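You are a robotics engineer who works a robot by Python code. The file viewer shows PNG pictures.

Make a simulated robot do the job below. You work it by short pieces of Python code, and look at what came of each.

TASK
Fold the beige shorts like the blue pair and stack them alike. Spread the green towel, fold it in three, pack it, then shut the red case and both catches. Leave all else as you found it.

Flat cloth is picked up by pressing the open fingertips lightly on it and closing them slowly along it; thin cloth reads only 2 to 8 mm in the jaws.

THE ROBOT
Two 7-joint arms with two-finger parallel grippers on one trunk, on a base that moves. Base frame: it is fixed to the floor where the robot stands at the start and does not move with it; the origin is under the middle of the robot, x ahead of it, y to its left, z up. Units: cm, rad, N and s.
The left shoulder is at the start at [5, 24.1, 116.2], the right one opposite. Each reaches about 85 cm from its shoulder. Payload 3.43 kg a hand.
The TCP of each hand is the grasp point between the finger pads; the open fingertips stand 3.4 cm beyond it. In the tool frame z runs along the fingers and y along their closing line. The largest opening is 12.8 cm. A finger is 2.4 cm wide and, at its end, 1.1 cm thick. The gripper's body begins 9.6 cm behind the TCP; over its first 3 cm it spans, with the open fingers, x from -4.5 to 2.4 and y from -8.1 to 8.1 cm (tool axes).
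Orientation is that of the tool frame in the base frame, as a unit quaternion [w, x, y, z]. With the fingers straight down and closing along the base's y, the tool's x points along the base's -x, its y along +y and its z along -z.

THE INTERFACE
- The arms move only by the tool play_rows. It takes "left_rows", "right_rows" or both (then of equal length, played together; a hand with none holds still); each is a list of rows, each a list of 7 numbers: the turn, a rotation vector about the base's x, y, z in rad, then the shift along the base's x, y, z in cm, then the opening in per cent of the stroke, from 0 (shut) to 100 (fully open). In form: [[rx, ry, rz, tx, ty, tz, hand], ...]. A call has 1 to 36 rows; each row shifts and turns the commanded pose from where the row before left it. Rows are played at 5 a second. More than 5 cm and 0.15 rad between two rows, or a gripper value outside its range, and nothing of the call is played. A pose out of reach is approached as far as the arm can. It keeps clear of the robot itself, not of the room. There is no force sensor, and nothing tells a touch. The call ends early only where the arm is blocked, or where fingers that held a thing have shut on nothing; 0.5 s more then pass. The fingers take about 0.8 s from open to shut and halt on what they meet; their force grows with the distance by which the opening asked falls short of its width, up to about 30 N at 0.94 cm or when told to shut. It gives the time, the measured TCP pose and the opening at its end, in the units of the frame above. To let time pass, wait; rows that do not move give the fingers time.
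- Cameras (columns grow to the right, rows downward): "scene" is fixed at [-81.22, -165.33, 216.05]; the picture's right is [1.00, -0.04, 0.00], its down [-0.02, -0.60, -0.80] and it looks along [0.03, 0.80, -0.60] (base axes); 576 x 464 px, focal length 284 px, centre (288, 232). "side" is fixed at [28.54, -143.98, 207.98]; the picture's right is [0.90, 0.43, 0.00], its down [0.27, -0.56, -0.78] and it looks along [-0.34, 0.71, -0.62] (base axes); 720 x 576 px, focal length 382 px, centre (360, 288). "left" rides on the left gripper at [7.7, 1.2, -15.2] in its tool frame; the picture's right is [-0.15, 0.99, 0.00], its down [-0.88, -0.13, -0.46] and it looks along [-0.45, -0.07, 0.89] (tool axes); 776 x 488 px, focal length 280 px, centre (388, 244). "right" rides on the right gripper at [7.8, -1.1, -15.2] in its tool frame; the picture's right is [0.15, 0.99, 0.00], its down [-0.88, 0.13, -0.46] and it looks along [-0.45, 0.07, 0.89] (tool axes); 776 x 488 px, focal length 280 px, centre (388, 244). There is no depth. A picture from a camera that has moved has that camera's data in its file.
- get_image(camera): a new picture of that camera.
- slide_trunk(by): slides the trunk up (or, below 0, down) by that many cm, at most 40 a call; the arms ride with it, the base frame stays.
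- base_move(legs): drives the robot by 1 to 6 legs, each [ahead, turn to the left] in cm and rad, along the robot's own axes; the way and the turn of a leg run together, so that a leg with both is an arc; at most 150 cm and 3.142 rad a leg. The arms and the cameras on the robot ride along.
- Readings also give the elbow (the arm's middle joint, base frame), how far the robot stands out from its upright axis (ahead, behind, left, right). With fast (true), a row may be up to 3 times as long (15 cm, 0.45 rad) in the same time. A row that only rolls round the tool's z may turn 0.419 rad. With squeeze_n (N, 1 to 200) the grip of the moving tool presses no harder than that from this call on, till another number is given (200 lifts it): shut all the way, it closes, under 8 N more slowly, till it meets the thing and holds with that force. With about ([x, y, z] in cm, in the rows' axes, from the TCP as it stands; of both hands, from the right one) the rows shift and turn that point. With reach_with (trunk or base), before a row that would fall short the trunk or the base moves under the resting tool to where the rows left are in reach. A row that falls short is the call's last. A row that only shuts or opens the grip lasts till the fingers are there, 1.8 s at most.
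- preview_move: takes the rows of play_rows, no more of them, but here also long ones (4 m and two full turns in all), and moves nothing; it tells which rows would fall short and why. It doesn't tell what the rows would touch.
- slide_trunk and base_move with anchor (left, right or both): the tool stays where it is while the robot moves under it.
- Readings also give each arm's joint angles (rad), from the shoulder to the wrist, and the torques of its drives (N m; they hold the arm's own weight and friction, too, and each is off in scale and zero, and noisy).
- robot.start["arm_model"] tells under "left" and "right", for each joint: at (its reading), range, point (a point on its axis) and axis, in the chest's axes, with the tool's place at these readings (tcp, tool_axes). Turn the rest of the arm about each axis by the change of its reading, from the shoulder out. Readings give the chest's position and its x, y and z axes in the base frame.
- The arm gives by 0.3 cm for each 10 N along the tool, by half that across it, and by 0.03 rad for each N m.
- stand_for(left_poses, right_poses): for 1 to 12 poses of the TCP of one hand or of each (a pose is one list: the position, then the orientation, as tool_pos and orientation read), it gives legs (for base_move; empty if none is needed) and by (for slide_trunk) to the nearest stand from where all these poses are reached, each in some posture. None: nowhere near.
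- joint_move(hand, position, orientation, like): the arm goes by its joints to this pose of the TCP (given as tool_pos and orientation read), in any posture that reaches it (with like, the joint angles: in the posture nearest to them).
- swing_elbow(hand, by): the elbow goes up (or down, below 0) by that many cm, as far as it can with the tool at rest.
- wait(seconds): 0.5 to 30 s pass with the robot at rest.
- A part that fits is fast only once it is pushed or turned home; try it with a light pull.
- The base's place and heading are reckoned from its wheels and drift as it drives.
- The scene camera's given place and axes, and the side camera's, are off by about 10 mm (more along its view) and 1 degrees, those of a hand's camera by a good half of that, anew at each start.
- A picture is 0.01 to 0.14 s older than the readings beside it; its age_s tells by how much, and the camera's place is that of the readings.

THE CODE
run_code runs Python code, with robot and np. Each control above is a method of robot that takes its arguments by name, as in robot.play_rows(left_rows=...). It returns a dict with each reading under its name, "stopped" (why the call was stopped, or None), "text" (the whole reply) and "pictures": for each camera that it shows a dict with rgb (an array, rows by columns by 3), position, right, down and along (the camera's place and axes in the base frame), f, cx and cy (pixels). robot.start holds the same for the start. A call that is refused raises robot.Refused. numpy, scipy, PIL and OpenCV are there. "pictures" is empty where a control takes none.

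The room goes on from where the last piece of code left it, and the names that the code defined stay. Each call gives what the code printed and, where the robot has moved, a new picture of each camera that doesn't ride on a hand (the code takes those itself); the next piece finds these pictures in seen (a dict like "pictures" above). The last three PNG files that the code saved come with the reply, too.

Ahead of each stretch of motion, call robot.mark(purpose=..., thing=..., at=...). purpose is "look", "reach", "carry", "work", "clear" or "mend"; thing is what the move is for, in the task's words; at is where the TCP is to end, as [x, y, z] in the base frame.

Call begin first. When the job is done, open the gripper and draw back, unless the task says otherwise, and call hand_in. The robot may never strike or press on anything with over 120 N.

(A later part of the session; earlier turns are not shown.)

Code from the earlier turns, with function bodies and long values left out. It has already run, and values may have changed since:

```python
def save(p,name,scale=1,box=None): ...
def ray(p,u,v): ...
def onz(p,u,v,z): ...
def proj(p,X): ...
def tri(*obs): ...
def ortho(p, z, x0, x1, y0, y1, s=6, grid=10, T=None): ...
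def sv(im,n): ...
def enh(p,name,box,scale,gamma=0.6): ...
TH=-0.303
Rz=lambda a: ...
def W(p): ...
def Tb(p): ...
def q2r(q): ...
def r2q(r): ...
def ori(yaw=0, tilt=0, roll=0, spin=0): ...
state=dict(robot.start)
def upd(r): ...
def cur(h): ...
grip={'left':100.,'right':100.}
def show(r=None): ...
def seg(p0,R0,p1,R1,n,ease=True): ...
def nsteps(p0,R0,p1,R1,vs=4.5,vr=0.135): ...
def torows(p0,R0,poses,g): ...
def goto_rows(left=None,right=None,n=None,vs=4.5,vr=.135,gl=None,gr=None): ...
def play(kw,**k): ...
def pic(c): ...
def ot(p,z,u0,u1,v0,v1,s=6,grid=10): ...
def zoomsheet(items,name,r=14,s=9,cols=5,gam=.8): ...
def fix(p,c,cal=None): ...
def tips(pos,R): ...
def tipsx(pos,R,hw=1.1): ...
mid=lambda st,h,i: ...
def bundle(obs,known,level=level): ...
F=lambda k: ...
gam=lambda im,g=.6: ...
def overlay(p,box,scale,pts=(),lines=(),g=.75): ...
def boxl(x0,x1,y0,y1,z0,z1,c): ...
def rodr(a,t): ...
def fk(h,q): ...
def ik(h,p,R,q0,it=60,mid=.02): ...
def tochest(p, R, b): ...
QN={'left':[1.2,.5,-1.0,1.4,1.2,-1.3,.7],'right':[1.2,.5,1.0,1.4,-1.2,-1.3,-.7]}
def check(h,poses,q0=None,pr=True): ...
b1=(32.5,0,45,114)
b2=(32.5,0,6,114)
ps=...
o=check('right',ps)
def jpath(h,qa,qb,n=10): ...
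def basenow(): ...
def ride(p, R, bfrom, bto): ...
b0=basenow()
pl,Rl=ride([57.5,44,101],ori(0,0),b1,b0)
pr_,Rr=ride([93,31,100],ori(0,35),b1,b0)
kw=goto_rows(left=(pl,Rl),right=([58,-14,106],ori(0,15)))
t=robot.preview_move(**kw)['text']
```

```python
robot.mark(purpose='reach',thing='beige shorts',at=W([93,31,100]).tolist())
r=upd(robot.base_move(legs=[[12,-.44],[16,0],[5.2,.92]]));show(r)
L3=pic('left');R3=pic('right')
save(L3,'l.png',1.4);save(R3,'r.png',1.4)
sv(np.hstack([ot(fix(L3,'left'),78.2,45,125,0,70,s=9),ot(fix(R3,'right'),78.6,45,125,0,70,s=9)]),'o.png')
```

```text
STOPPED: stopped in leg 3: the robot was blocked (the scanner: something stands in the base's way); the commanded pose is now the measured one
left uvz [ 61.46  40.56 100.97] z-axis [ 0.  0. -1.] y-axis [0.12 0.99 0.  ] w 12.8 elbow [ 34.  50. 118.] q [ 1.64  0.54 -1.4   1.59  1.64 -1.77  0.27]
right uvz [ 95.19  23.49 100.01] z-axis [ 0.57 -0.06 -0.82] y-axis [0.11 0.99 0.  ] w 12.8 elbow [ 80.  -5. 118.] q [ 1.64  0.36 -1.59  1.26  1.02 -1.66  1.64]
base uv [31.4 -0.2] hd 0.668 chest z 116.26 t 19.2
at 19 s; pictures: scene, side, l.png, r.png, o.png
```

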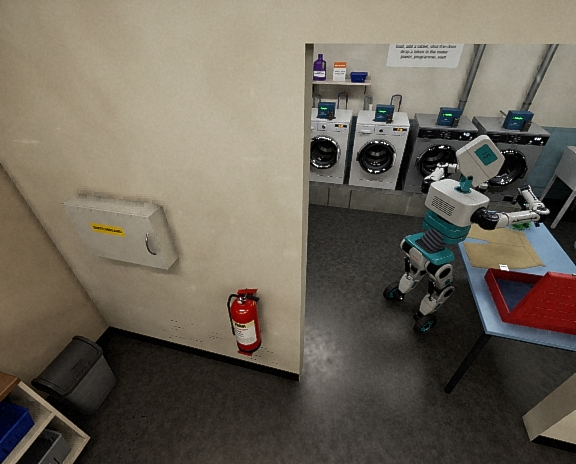

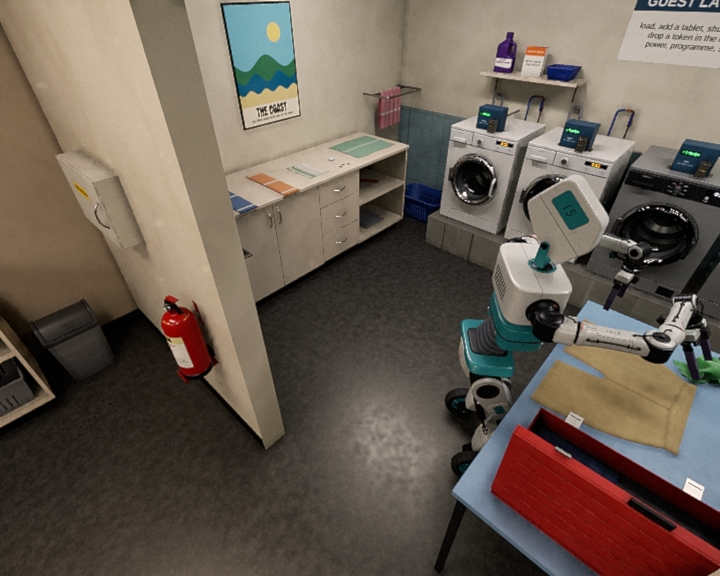

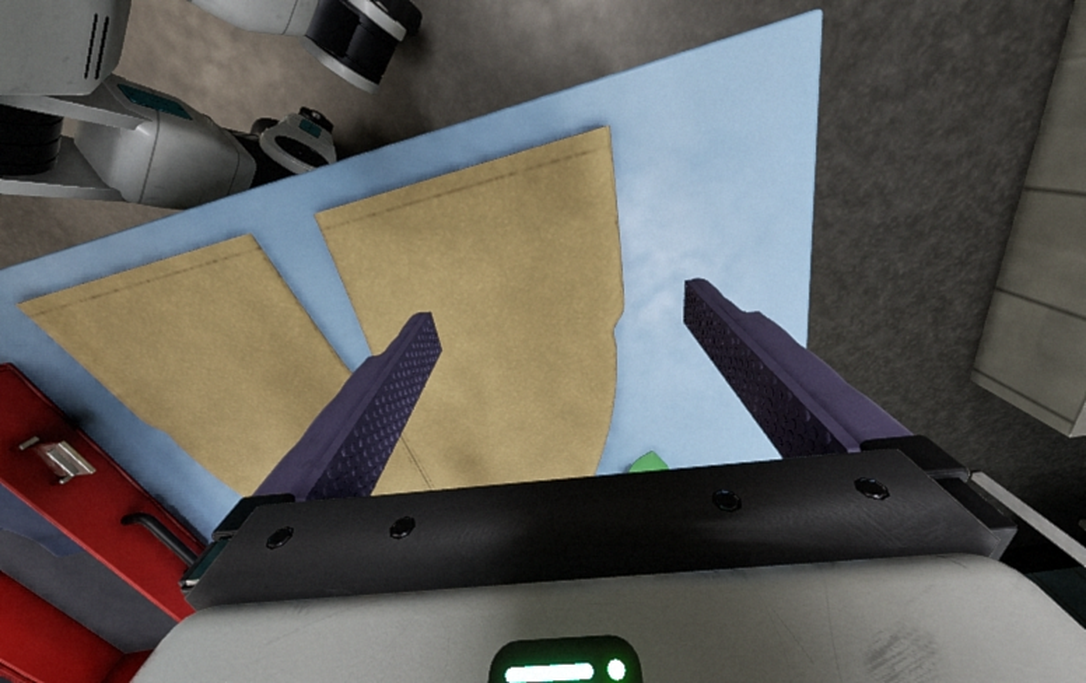

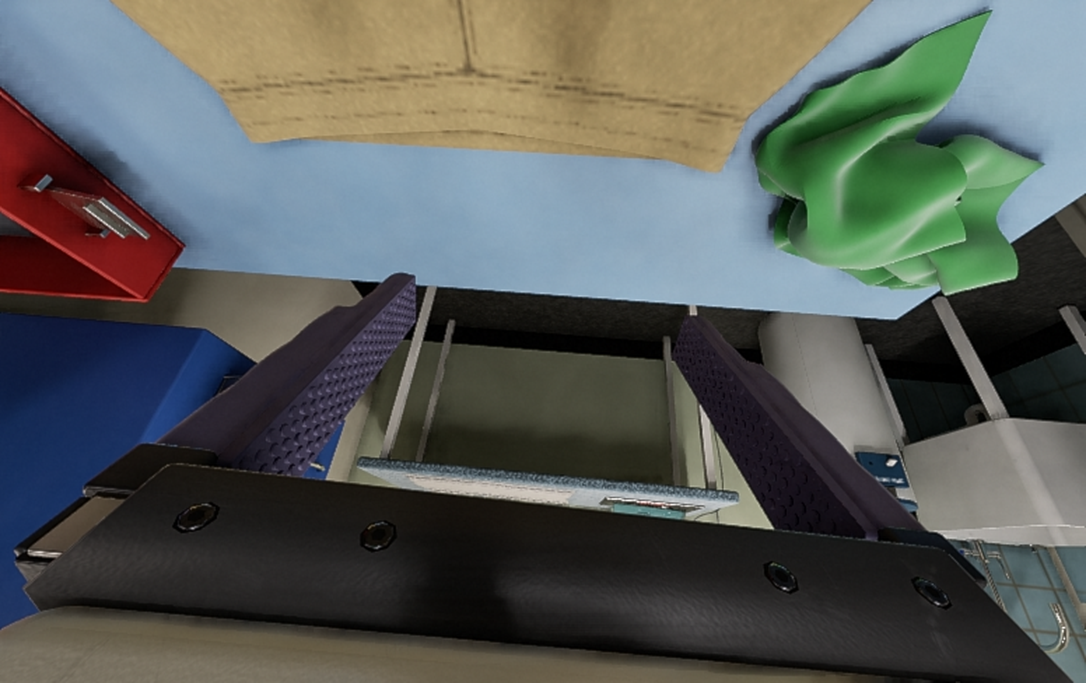

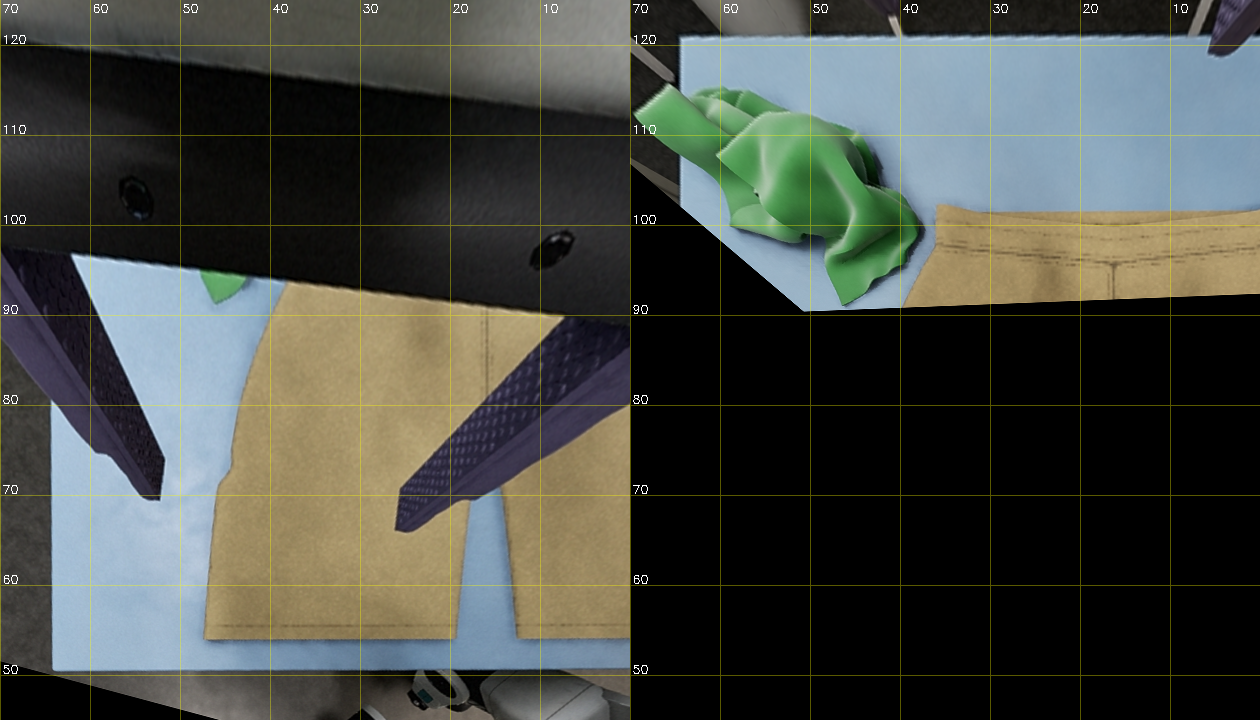

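```python
def tipoff(R,hw=1.1):
    # offset from the TCP to the lowest fingertip edge (table axes)
    z=R.apply([0,0,1]);x=R.apply([1,0,0]);s=0 if abs(x[2])<.03 else -np.sign(x[2])
    return Tb(3.4*z+s*hw*x)
def at_tip(p,R): return (np.array(p,float)-tipoff(R),R)
def pct(w): return 100*w/12.8
print(basenow())
for tilt in (30,36,42):
    kw=goto_rows(left=at_tip([57,43.6,77.5],ori()),right=at_tip([98.8,32.3,77.5],ori(0,tilt)))
    print(tilt,robot.preview_move(**kw)['text'])
    check('right',[(*at_tip([98.8,32.3,77.5],ori(0,tilt)),basenow())],state['right_joint angles'])
    check('right',[(*at_tip([98.8,32.3,77.5],ori(0,tilt)),basenow()[:3]+(108,))],state['right_joint angles'])
```

```text
(31.36, -0.24, 38.27, 116.26)
30 right hand would fall short: row 6 (row 6: the arm is stretched; short by 1.2 cm and 0.0 rad; the last pose is in reach with the trunk moved by -5.0 cm; with reach_with the robot looks for a place from which the rows are in reach)
r [98. 32. 81.] (31.36, -0.24, 38.27, 116.26) err 1.2 q [ 1.31 -0.22 -1.42  0.06  0.86 -1.05  1.14] elb [ 67.   9. 109.] wr(chest) [ 62.  -9. -15.] d 61
r [98. 32. 81.] (31.36, -0.24, 38.27, 108) err 0.0 q [ 1.43 -0.08 -1.44  0.37  0.9  -1.28  1.21] elb [ 71.   6. 104.] wr(chest) [63. -8. -7.] d 61
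36 every row is in reach
r [98. 32. 81.] (31.36, -0.24, 38.27, 116.26) err 0.0 q [ 1.28 -0.19 -1.43  0.19  0.7  -1.07  1.3 ] elb [ 68.   8. 108.] wr(chest) [ 61.  -7. -16.] d 61
r [98. 32. 81.] (31.36, -0.24, 38.27, 108) err 0.0 q [ 1.4   0.   -1.48  0.6   0.78 -1.32  1.37] elb [ 73.   4. 103.] wr(chest) [61. -7. -8.] d 59
42 every row is in reach
r [97. 32. 81.] (31.36, -0.24, 38.27, 116.26) err 0.0 q [ 1.23 -0.09 -1.47  0.45  0.54 -1.16  1.48] elb [ 70.   6. 106.] wr(chest) [ 60.  -6. -18.] d 60
r [97. 32. 81.] (31.36, -0.24, 38.27, 108) err 0.0 q [ 1.37  0.03 -1.5   0.73  0.66 -1.35  1.49] elb [ 74.   4. 102.] wr(chest) [ 60.  -6. -10.] d 58
at 19 s; pictures: scene, side
```

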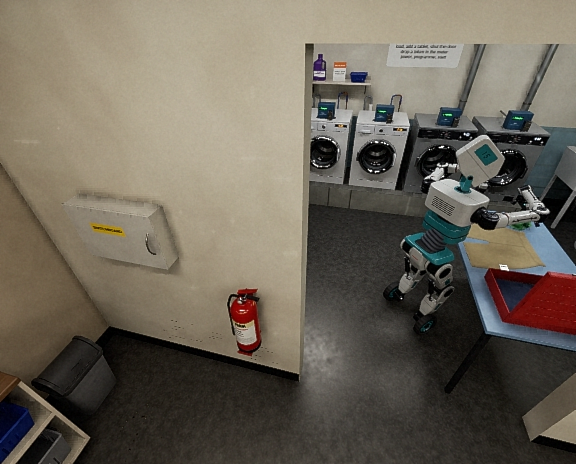

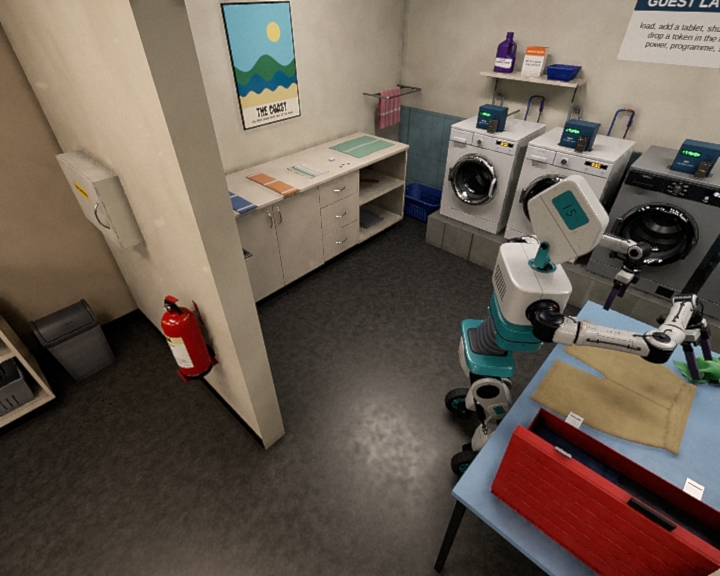

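```python
tl_=at_tip([57,43.6,80.3],ori());tr_=at_tip([98.6,32.2,80.6],ori(0,40))
kw=goto_rows(left=tl_,right=tr_,gl=pct(4.5),gr=pct(4.5),vs=3.5)
robot.mark(purpose='reach',thing='beige shorts',at=W(tr_[0]).tolist())
r=play(kw);show(r)
L4=pic('left');R4=pic('right')
save(L4,'l.png',1.4);save(R4,'r.png',1.4)
def force(h,t0,t1=None):
    q=state[h+'_joint angles'];p,R,pts,ax=fk(h,q);J=np.vstack([np.cross(ax,p-pts).T/100,ax.T])
    dt=np.array(t1 if t1 is not None else state[h+'_joint torques'])-t0
    f=np.linalg.lstsq(J[:3].T,dt,rcond=None)[0];b=state['robot x, y, heading']
    return Tb(Rz(b[2]).apply(f)).round(1)
T0={h:np.array(state[h+'_joint torques']) for h in('left','right')};print(T0)
sv(np.hstack([ot(fix(L4,'left'),78.0,48,72,32,56,s=25,grid=2),ot(fix(R4,'right'),78.6,86,110,22,46,s=25,grid=2)]),'o.png')
```

```text
left uvz [57.   43.58 83.65] z-axis [-0. -0. -1.] y-axis [ 0.01  1.   -0.  ] w 4.5 elbow [ 28.  51. 111.] q [ 1.34  0.71 -1.54  1.7   1.38 -1.47  0.32]
right uvz [97.17 32.2  83.92] z-axis [ 0.64  0.   -0.76] y-axis [-0.  1.  0.] w 4.55 elbow [ 73.   5. 109.] q [ 1.36 -0.02 -1.7   0.62  0.82 -1.22  1.54]
base uv [31.4 -0.2] hd 0.668 chest z 116.24 t 21.1
{'left': array([13.02,  1.89,  5.47,  2.03,  0.09,  0.25, -0.15]), 'right': array([21.03, -0.8 ,  2.09,  0.15, -0.52,  0.11, -0.1 ])}
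at 21 s; pictures: scene, side, l.png, r.png, o.png
```

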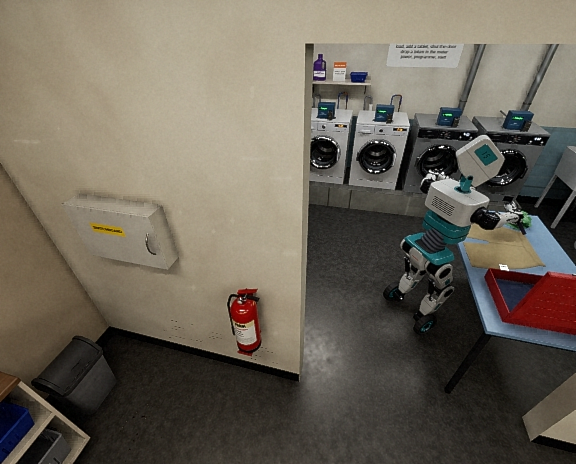

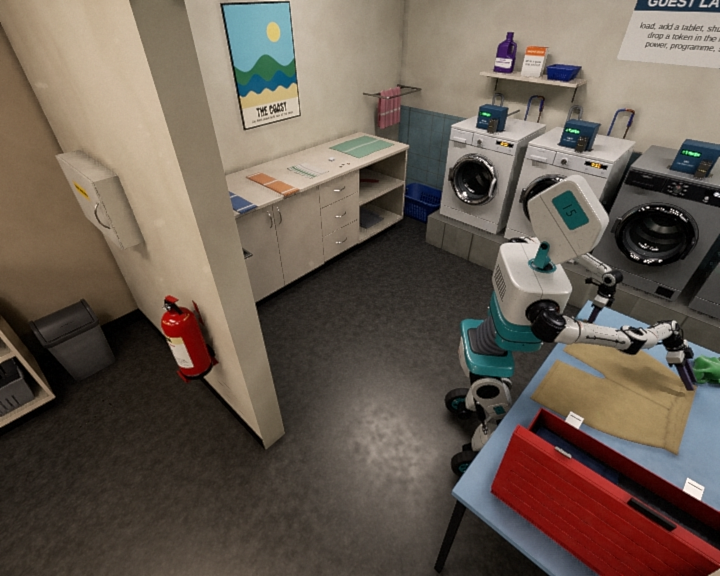

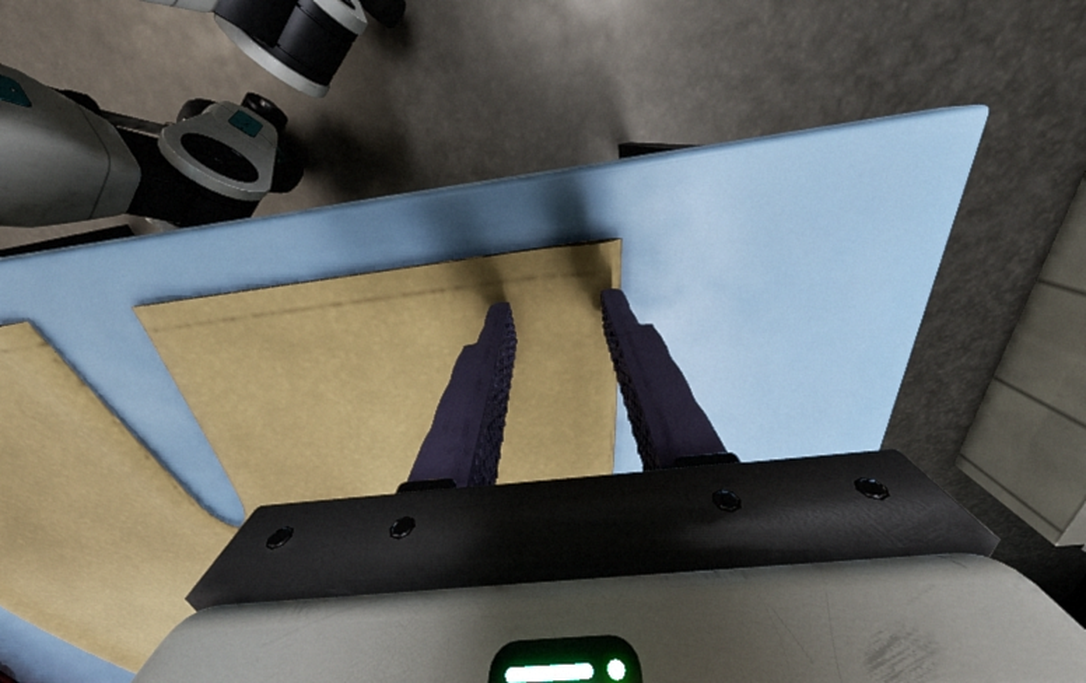

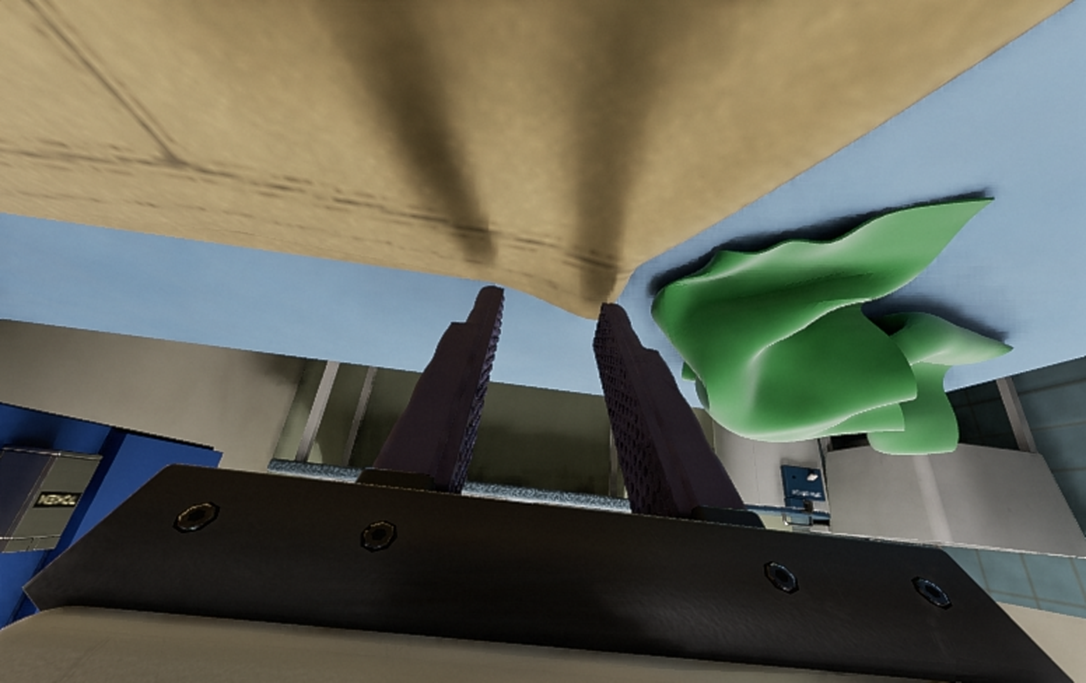

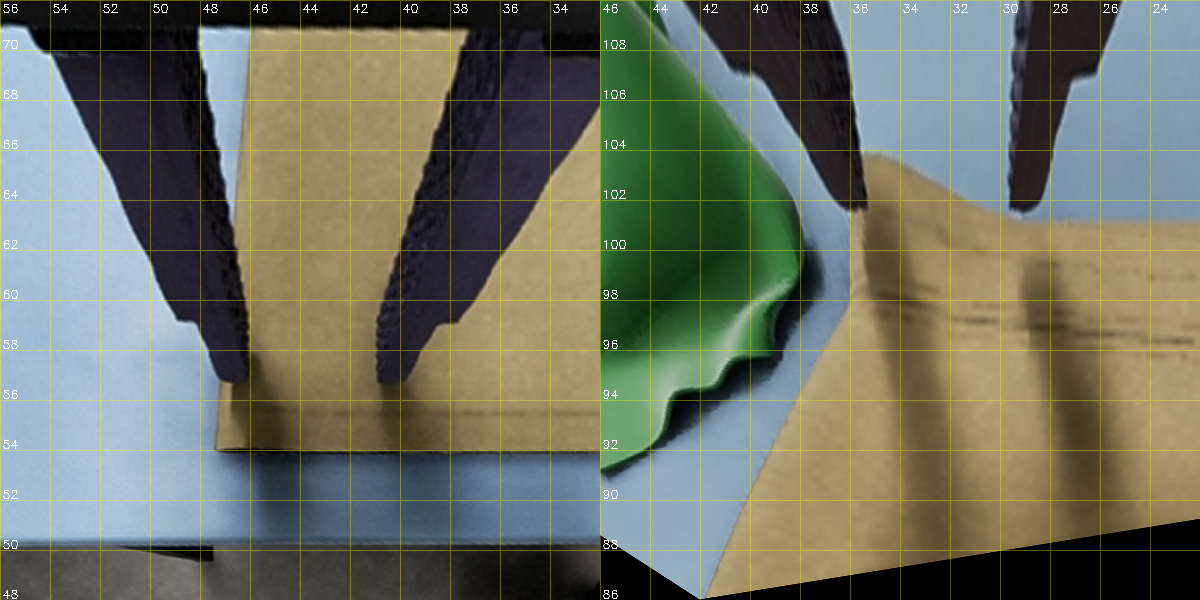

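```python
def tt(*o):
    X,e=tri(*o);return Tb(X).round(2),e
FL3,FL4,FR3,FR4=fix(L3,'left'),fix(L4,'left'),fix(R3,'right'),fix(R4,'right')
print(tt((FL3,821/1.4,10/1.4),(FL4,988/1.4,106/1.4)),tt((FL3,609/1.4,126/1.4),(FL4,621/1.4,239/1.4)),tt((FL3,316/1.4,214/1.4),(FL4,134/1.4,307/1.4)))
print(tt((FR3,468/1.4,71/1.4),(FR4,178/1.4,161/1.4)),'towel tip',tt((FR3,990/1.4,11/1.4),(FR4,995/1.4,198/1.4)))
def tipz(h):
    p,R=cur(h);return (Tb(p)+tipoff(R)).round(2)
def rel(dl=None,dr=None,gl=None,gr=None,n=1):
    kw={}
    for h,d,g in(('left',dl,gl),('right',dr,gr)):
        if d is None: continue
        g=grip[h] if g is None else g
        kw[h+'_rows']=[[0,0,0,*map(float,W(d)/n),float(gi)] for gi in np.linspace(grip[h],g,n+1)[1:]]
    return kw
robot.mark(purpose='reach',thing='beige shorts',at=W(at_tip([98.6,32.2,77.4],ori(0,40))[0]).tolist())
r=play(rel([0,0,77.4-80.3],[0,0,77.4-80.6],n=4));print(r['stopped'])
for h in('left','right'): print(h,tipz(h),force(h,T0[h]),state[h+'_joint torques'])
print(state['chest position'])
```

```text
(array([50.48, 64.65, 77.27]), [0.04, 0.04]) (array([54.03, 47.38, 78.01]), [0.0, 0.0]) (array([54.06, 19.45, 78.03]), [0.06, 0.06])
(array([95.9 , 16.1 , 78.21]), [0.03, 0.03]) towel tip (array([91.09, 46.4 , 78.55]), [0.01, 0.01])
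None
left [56.98 43.61 78.19] [  3.5  -1.  -15.6] [7.14, 0.55, 1.79, 1.04, 0.04, 0.75, -0.21]
right [98.67 32.17 78.47] [  1.2   3.  -20.6] [8.05, -1.89, 1.2, 0.73, 1.19, 0.48, 0.01]
[29.94, -9.86, 116.3]
at 22 s; pictures: scene, side
```

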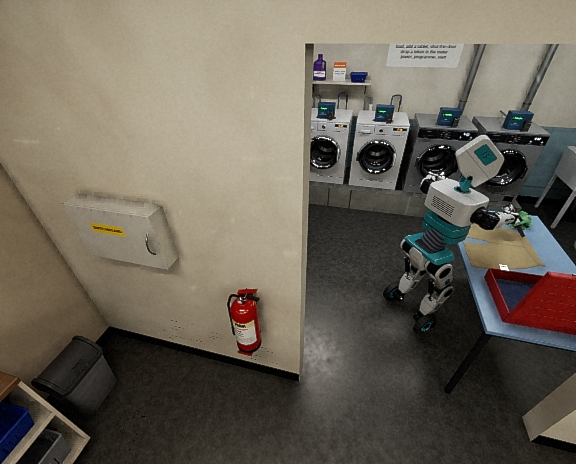

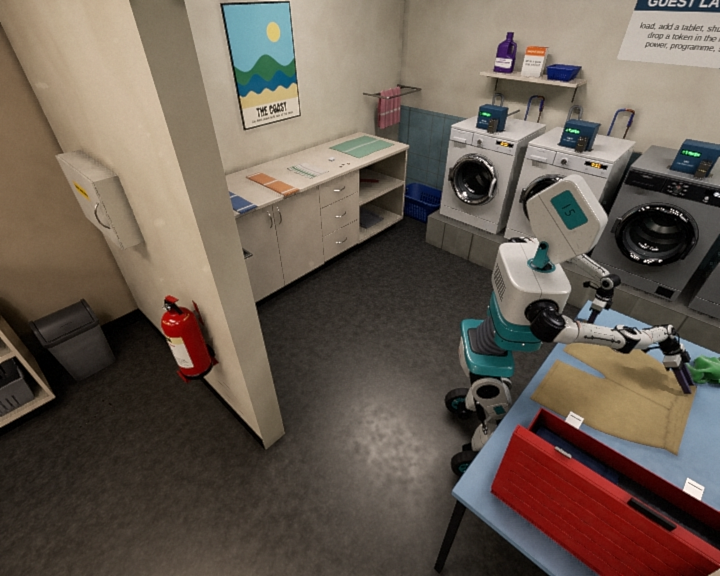

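```python
def cat(*kws):
    out={}
    for k in kws:
        for h,v in k.items(): out[h]=out.get(h,[])+v
    return out
def closerows(h,shift,n=8,g0=None,up=0):
    g0=grip[h] if g0 is None else g0
    gs=np.linspace(g0,0,n+1)[1:]
    return {h+'_rows':[[0,0,0,*map(float,W(shift)/n+np.array([0,0,up/n])),float(g)] for g in gs]+[[0,0,0,0,0,0,0]]}
kw=cat(rel([0,0,.35],[0,0,.55]),closerows('left',[0,-2.0,0]),closerows('right',[0,-2.0,0]))
robot.mark(purpose='reach',thing='beige shorts',at=W(Tb(cur('right')[0])+[0,-2,0]).tolist())
r=play(kw);show(r)
for h in('left','right'): print(h,tipz(h),force(h,T0[h]))
L5=pic('left');R5=pic('right')
enh(L5,'l.png',(238,120,538,340),3.5,.8);enh(R5,'r.png',(238,120,538,340),3.5,.8)
```

```text
left uvz [57.17 41.69 81.64] z-axis [ 0.01  0.   -1.  ] y-axis [-0.  1.  0.] w 0.78 elbow [ 29.  51. 110.] q [ 1.31  0.68 -1.57  1.72  1.34 -1.43  0.39]
right uvz [97.16 30.47 81.8 ] z-axis [ 0.65  0.01 -0.76] y-axis [-0.01  1.    0.01] w 0.78 elbow [ 74.   3. 108.] q [ 1.32  0.06 -1.71  0.73  0.77 -1.21  1.61]
base uv [31.4 -0.2] hd 0.668 chest z 116.28 t 24.4
left [57.19 41.69 78.24] [ -0.6  -2.3 -10. ]
right [98.54 30.5  78.5 ] [ -0.4  -3.1 -10. ]
at 24 s; pictures: scene, side, l.png, r.png
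```

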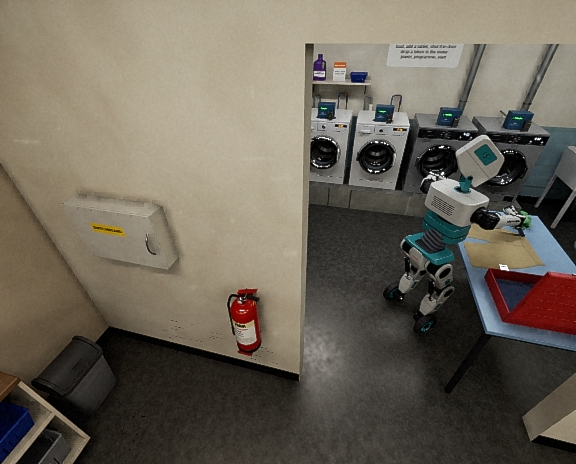

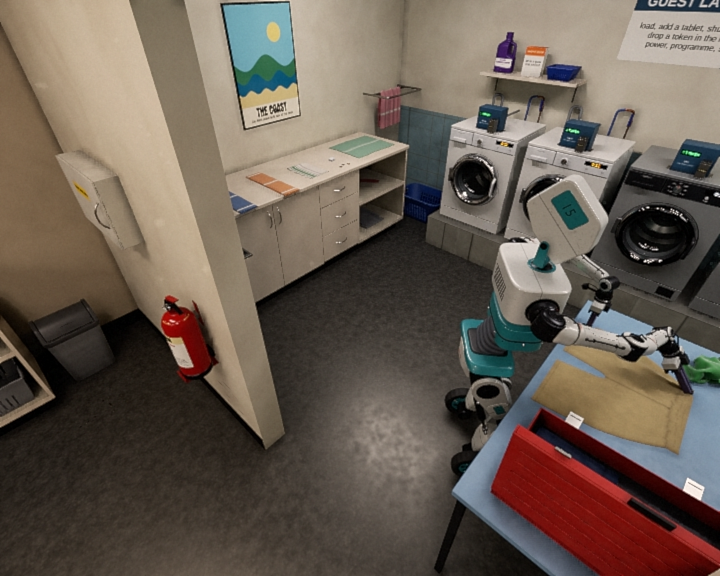

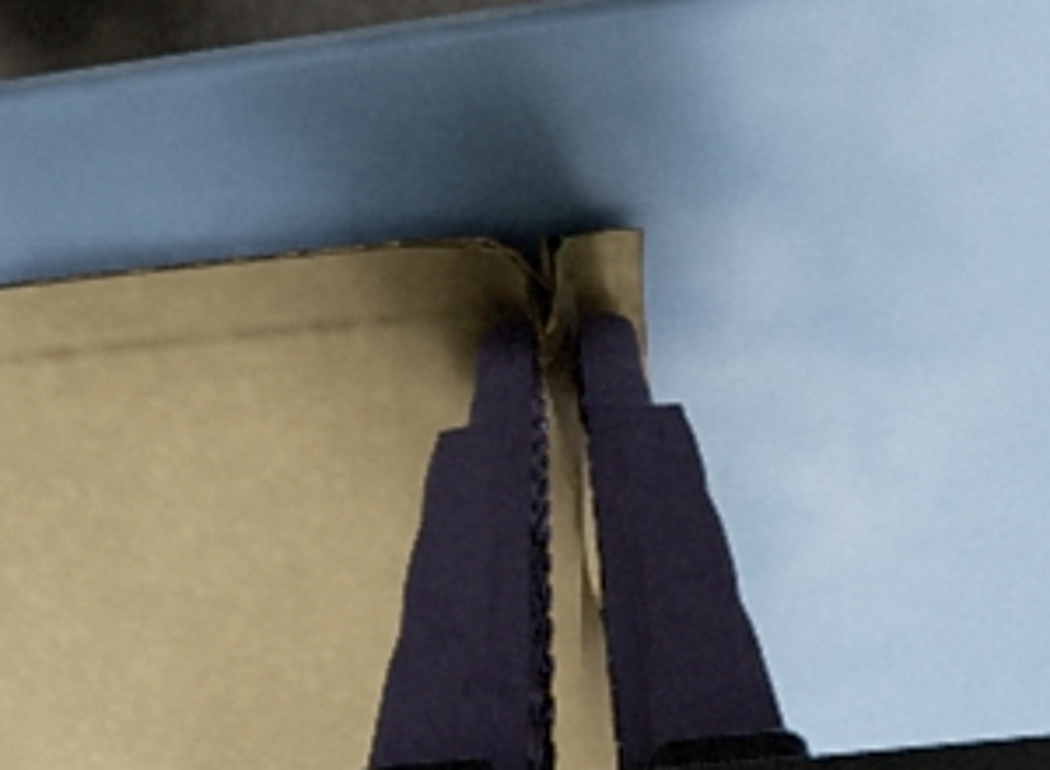

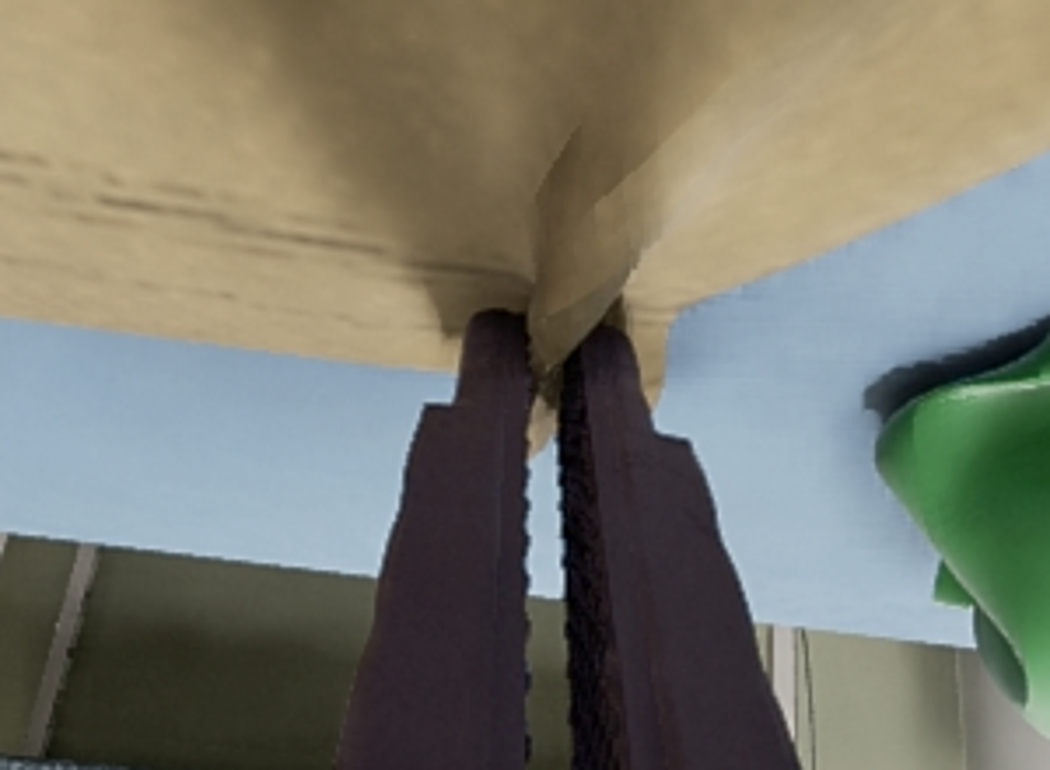

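```python
VF=16.2
def foldpose(h,phi):
    # phi degrees 0..180; pose of the TCP with the fingertip on an ellipse round the fold line
    u,r0,r1,tilt,rollend={'left':(57.2,41.7-VF,24.0,0,30),'right':(98.55,30.5-VF,12.8,40,30)}[h]
    a=np.radians(phi);rr=r0 if phi<90 else r1
    z=78.4+.78*r0*np.sin(a)+(2.0*(phi/180)**2)
    roll=rollend*np.clip((phi-(90 if h=='left' else 20))/(90 if h=='left' else 90),0,1)
    R=ori(0,tilt,roll)
    off=Tb(3.4*R.apply([0,0,1])+(1.1*R.apply([1,0,0]) if tilt else 0))
    return np.array([u,VF+rr*np.cos(a),z])-off,R
bA=basenow();bB=bA[:2]+(-10,bA[3])
for h in('left','right'):
    check(h,[(*foldpose(h,p),bA) for p in(0,50,105)]+[(*foldpose(h,105),bA[:2]+(15,bA[3]))]+[(*foldpose(h,p),bB) for p in(105,140,180)],state[h+'_joint angles'])
def path(h,poses,g=None):
    g=grip[h] if g is None else g
    return {h+'_rows':torows(*cur(h),[(W(p),R) for p,R in poses],g)}
ph=[4,10,18,27,36,45,54,63,72,81,90,98,105]
kw=cat(*[path(h,[foldpose(h,p) for p in ph]) for h in('left','right')])
print(robot.preview_move(**kw)['text'])
```

```text
l [57. 42. 82.] (31.36, -0.24, 38.27, 116.28) err 0.0 q [ 1.34  0.66 -1.61  1.7   1.37 -1.42  0.39] elb [ 29.  51. 110.] wr(chest) [ 46.  17. -11.] d 43
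l [57. 33. 97.] (31.36, -0.24, 38.27, 116.28) err 0.0 q [ 1.81  0.54 -1.7   1.9   1.76 -1.5   0.67] elb [ 33.  50. 123.] wr(chest) [41. 10.  5.] d 39
l [ 57.  10. 102.] (31.36, -0.24, 38.27, 116.28) err 0.0 q [ 2.02 -0.1  -1.59  1.83  1.96 -1.48  1.22] elb [ 45.  35. 130.] wr(chest) [ 25. -10.   9.] d 40
l [ 57.  10. 102.] (31.36, -0.24, 15, 116.28) err 0.0 q [ 2.04  0.26 -1.64  2.13  1.99 -1.47  1.55] elb [ 55.  37. 130.] wr(chest) [27.  1.  9.] d 33
l [ 57.  10. 102.] (31.36, -0.24, -10, 116.28) err 0.0 q [ 2.11  0.67 -1.66  2.46  2.06 -1.49  1.9 ] elb [ 65.  36. 129.] wr(chest) [24. 12.  9.] d 24
l [57. -3. 96.] (31.36, -0.24, -10, 116.28) err 0.0 q [ 1.96  0.02 -1.79  1.99  1.99 -1.5   2.02] elb [ 69.  16. 128.] wr(chest) [27. -5.  2.] d 37
l [ 57. -10.  83.] (31.36, -0.24, -10, 116.28) err 0.0 q [ 1.44 -0.33 -1.87  1.43  1.68 -1.78  1.96] elb [ 66.   6. 112.] wr(chest) [ 29. -16. -12.] d 49
r [97. 30. 82.] (31.36, -0.24, 38.27, 116.28) err 0.0 q [ 1.24  0.05 -1.48  0.69  0.59 -1.25  1.52] elb [ 73.   3. 106.] wr(chest) [ 59.  -7. -16.] d 59
r [97. 25. 90.] (31.36, -0.24, 38.27, 116.28) err 0.0 q [ 1.3   0.46 -1.4   1.36  0.62 -1.42  1.67] elb [ 79.  -8. 109.] wr(chest) [ 53. -14.  -8.] d 50
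r [97. 11. 93.] (31.36, -0.24, 38.27, 116.28) err 0.0 q [ 1.03  1.05 -1.15  1.94  0.57 -1.18  1.82] elb [ 78. -27. 108.] wr(chest) [ 42. -29.  -8.] d 38
r [97. 11. 93.] (31.36, -0.24, 15, 116.28) err 0.0 q [ 1.15  0.39 -1.2   1.5   0.57 -1.12  1.53] elb [ 71. -25. 105.] wr(chest) [ 50. -10.  -8.] d 47
r [97. 11. 93.] (31.36, -0.24, -10, 116.28) err 0.0 q [ 1.35 -0.27 -1.48  0.82  0.9  -0.79  1.27] elb [ 62. -20. 110.] wr(chest) [49. 12. -8.] d 58
r [97.  5. 90.] (31.36, -0.24, -10, 116.28) err 0.0 q [ 1.24 -0.06 -1.4   1.03  0.82 -0.77  1.24] elb [ 62. -26. 107.] wr(chest) [ 51.   5. -11.] d 55
r [97.  2. 83.] (31.36, -0.24, -10, 116.28) err 0.0 q [ 1.11 -0.01 -1.37  0.98  0.76 -0.67  1.15] elb [ 60. -27. 103.] wr(chest) [ 51.   2. -17.] d 56
every row is in reach
at 24 s; pictures: scene, side
```

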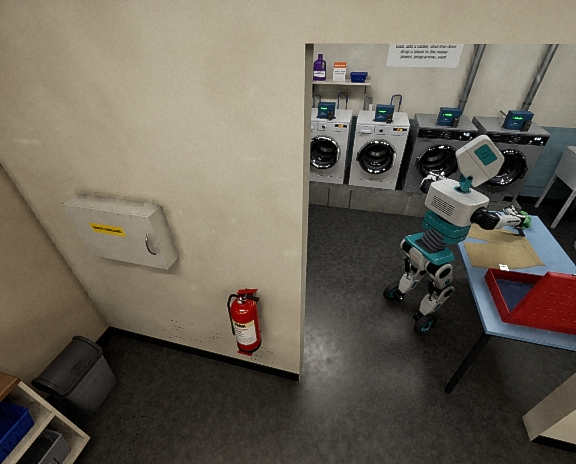

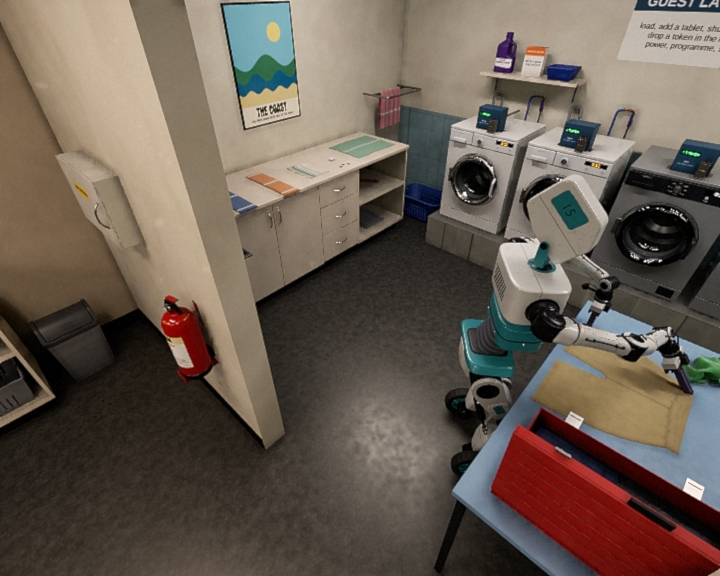

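```python
ph=[5,11,19,28,37,46,55,64,73,82,91,100,108,114]
kw=cat(*[path(h,[foldpose(h,p) for p in ph]) for h in('left','right')])
t=robot.preview_move(**kw)['text'];print(t)
if 'every row' in t:
    robot.mark(purpose='work',thing='beige shorts',at=W(foldpose('left',114)[0]).tolist())
    r=play(kw);show(r)
    L6=pic('left');R6=pic('right');save(L6,'l.png',1.3);save(R6,'r.png',1.3)
    save(pic('side'),'d.png',4,(480,250,720,500))
```

```text
every row is in reach
left uvz [ 57.05   5.9  100.23] z-axis [-0.01  0.14 -0.99] y-axis [0.   0.99 0.14] w 0.35 elbow [ 49.  32. 124.] q [ 1.82 -0.26 -1.48  1.77  1.79 -1.69  1.37]
right uvz [97.27  8.99 91.71] z-axis [ 0.63  0.38 -0.67] y-axis [0.   0.87 0.49] w 0.45 elbow [ 79. -29. 114.] q [ 1.39  1.16 -1.64  1.99  0.6  -1.    2.02]
base uv [31.4 -0.2] hd 0.668 chest z 116.31 t 27.6
at 28 s; pictures: scene, side, l.png, r.png, d.png
```

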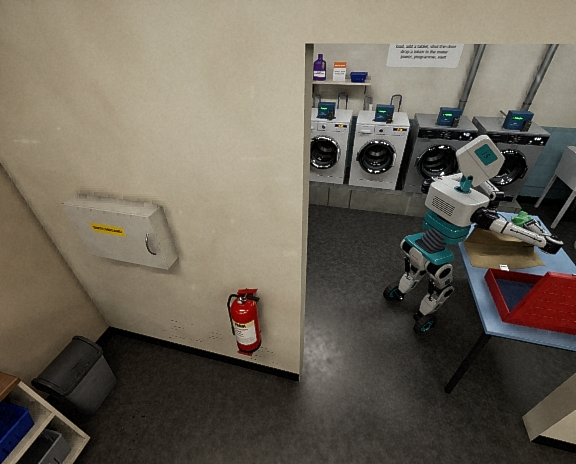

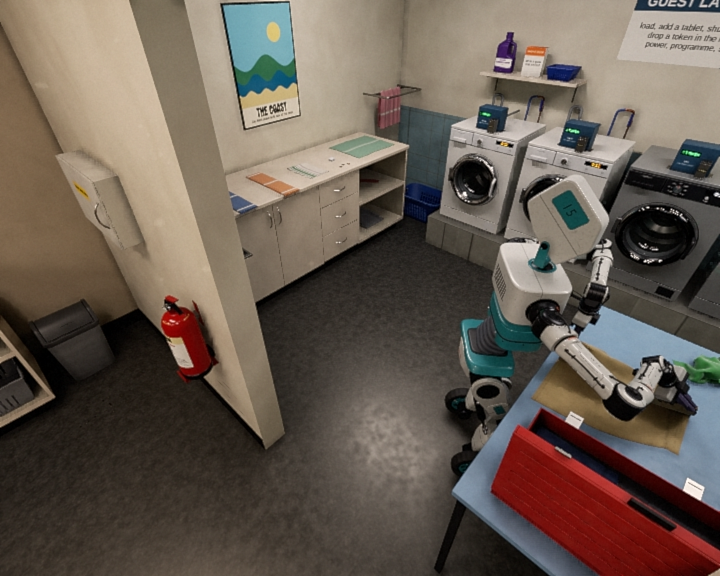

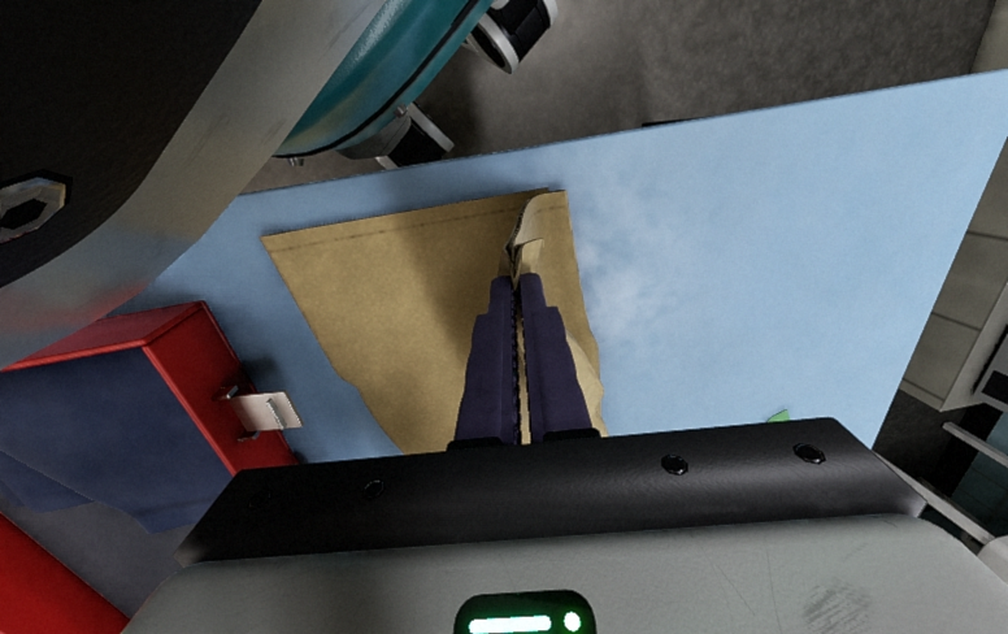

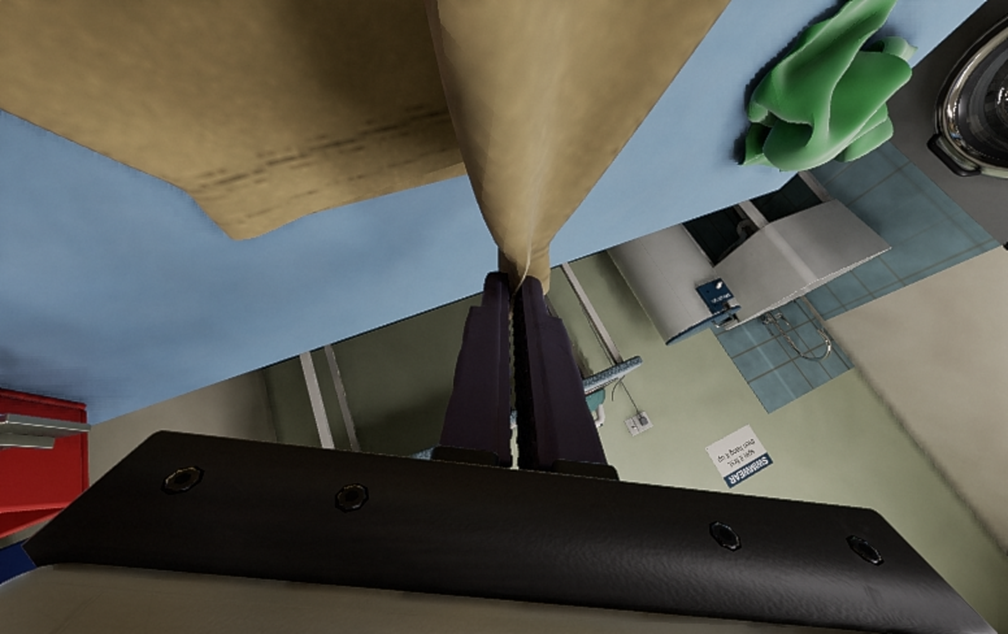

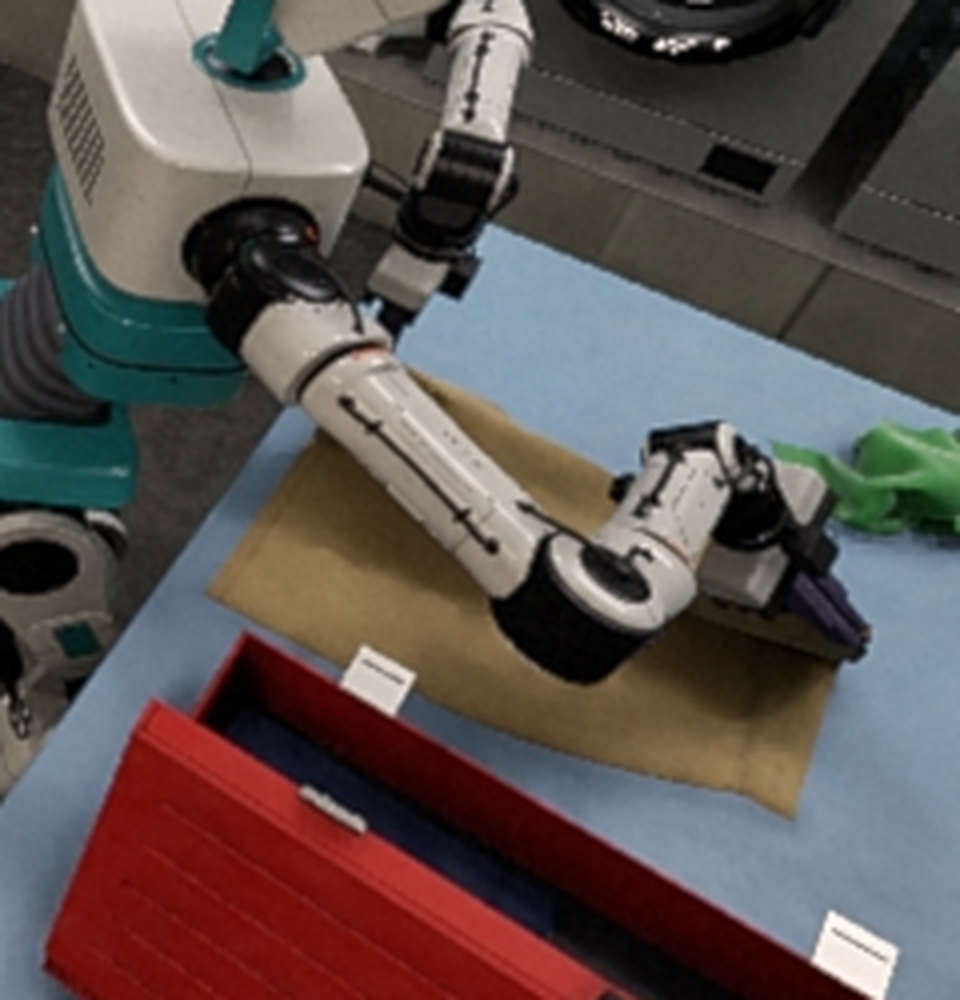

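```python
robot.mark(purpose='work',thing='beige shorts',at=cur('left')[0].tolist())
r=upd(robot.base_move(legs=[[0,-0.84]],anchor='both'));show(r)
L7=pic('left');R7=pic('right');save(L7,'l.png',1.3)
sv(np.hstack([ot(fix(L7,'left'),78.1,48,108,-25,30,s=11,grid=5),ot(fix(R7,'right'),78.4,48,108,-25,30,s=11,grid=5)]),'o.png')
ph=[122,130,138,146,154,162,169,175]
kw=cat(*[path(h,[foldpose(h,p) for p in ph]) for h in('left','right')])
print(robot.preview_move(**kw)['text'])
```

```text
left uvz [ 57.21   5.4  100.32] z-axis [-0.    0.14 -0.99] y-axis [0.03 0.99 0.14] w 0.35 elbow [ 68.  30. 124.] q [ 1.82  0.34 -1.48  2.26  1.92 -1.68  1.96]
right uvz [97.4   7.88 91.72] z-axis [ 0.65  0.36 -0.67] y-axis [0.02 0.87 0.49] w 0.45 elbow [ 66. -26. 111.] q [ 1.42  0.04 -1.63  1.16  0.87 -0.79  1.55]
base uv [31.7 -0.4] hd -0.059 chest z 116.27 t 34.8
left hand would fall short: row 6, 7, 8 (row 6: the arm would meet the robot's body; short by 0.5 cm and 0.0 rad; no clear posture reaches the last pose from here; it does with the tool turned by [-0.244, 0.07, 0.0] rad about the base axes; with reach_with the robot looks for a place from which the rows are in reach)
at 35 s; pictures: scene, side, l.png, o.png
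```

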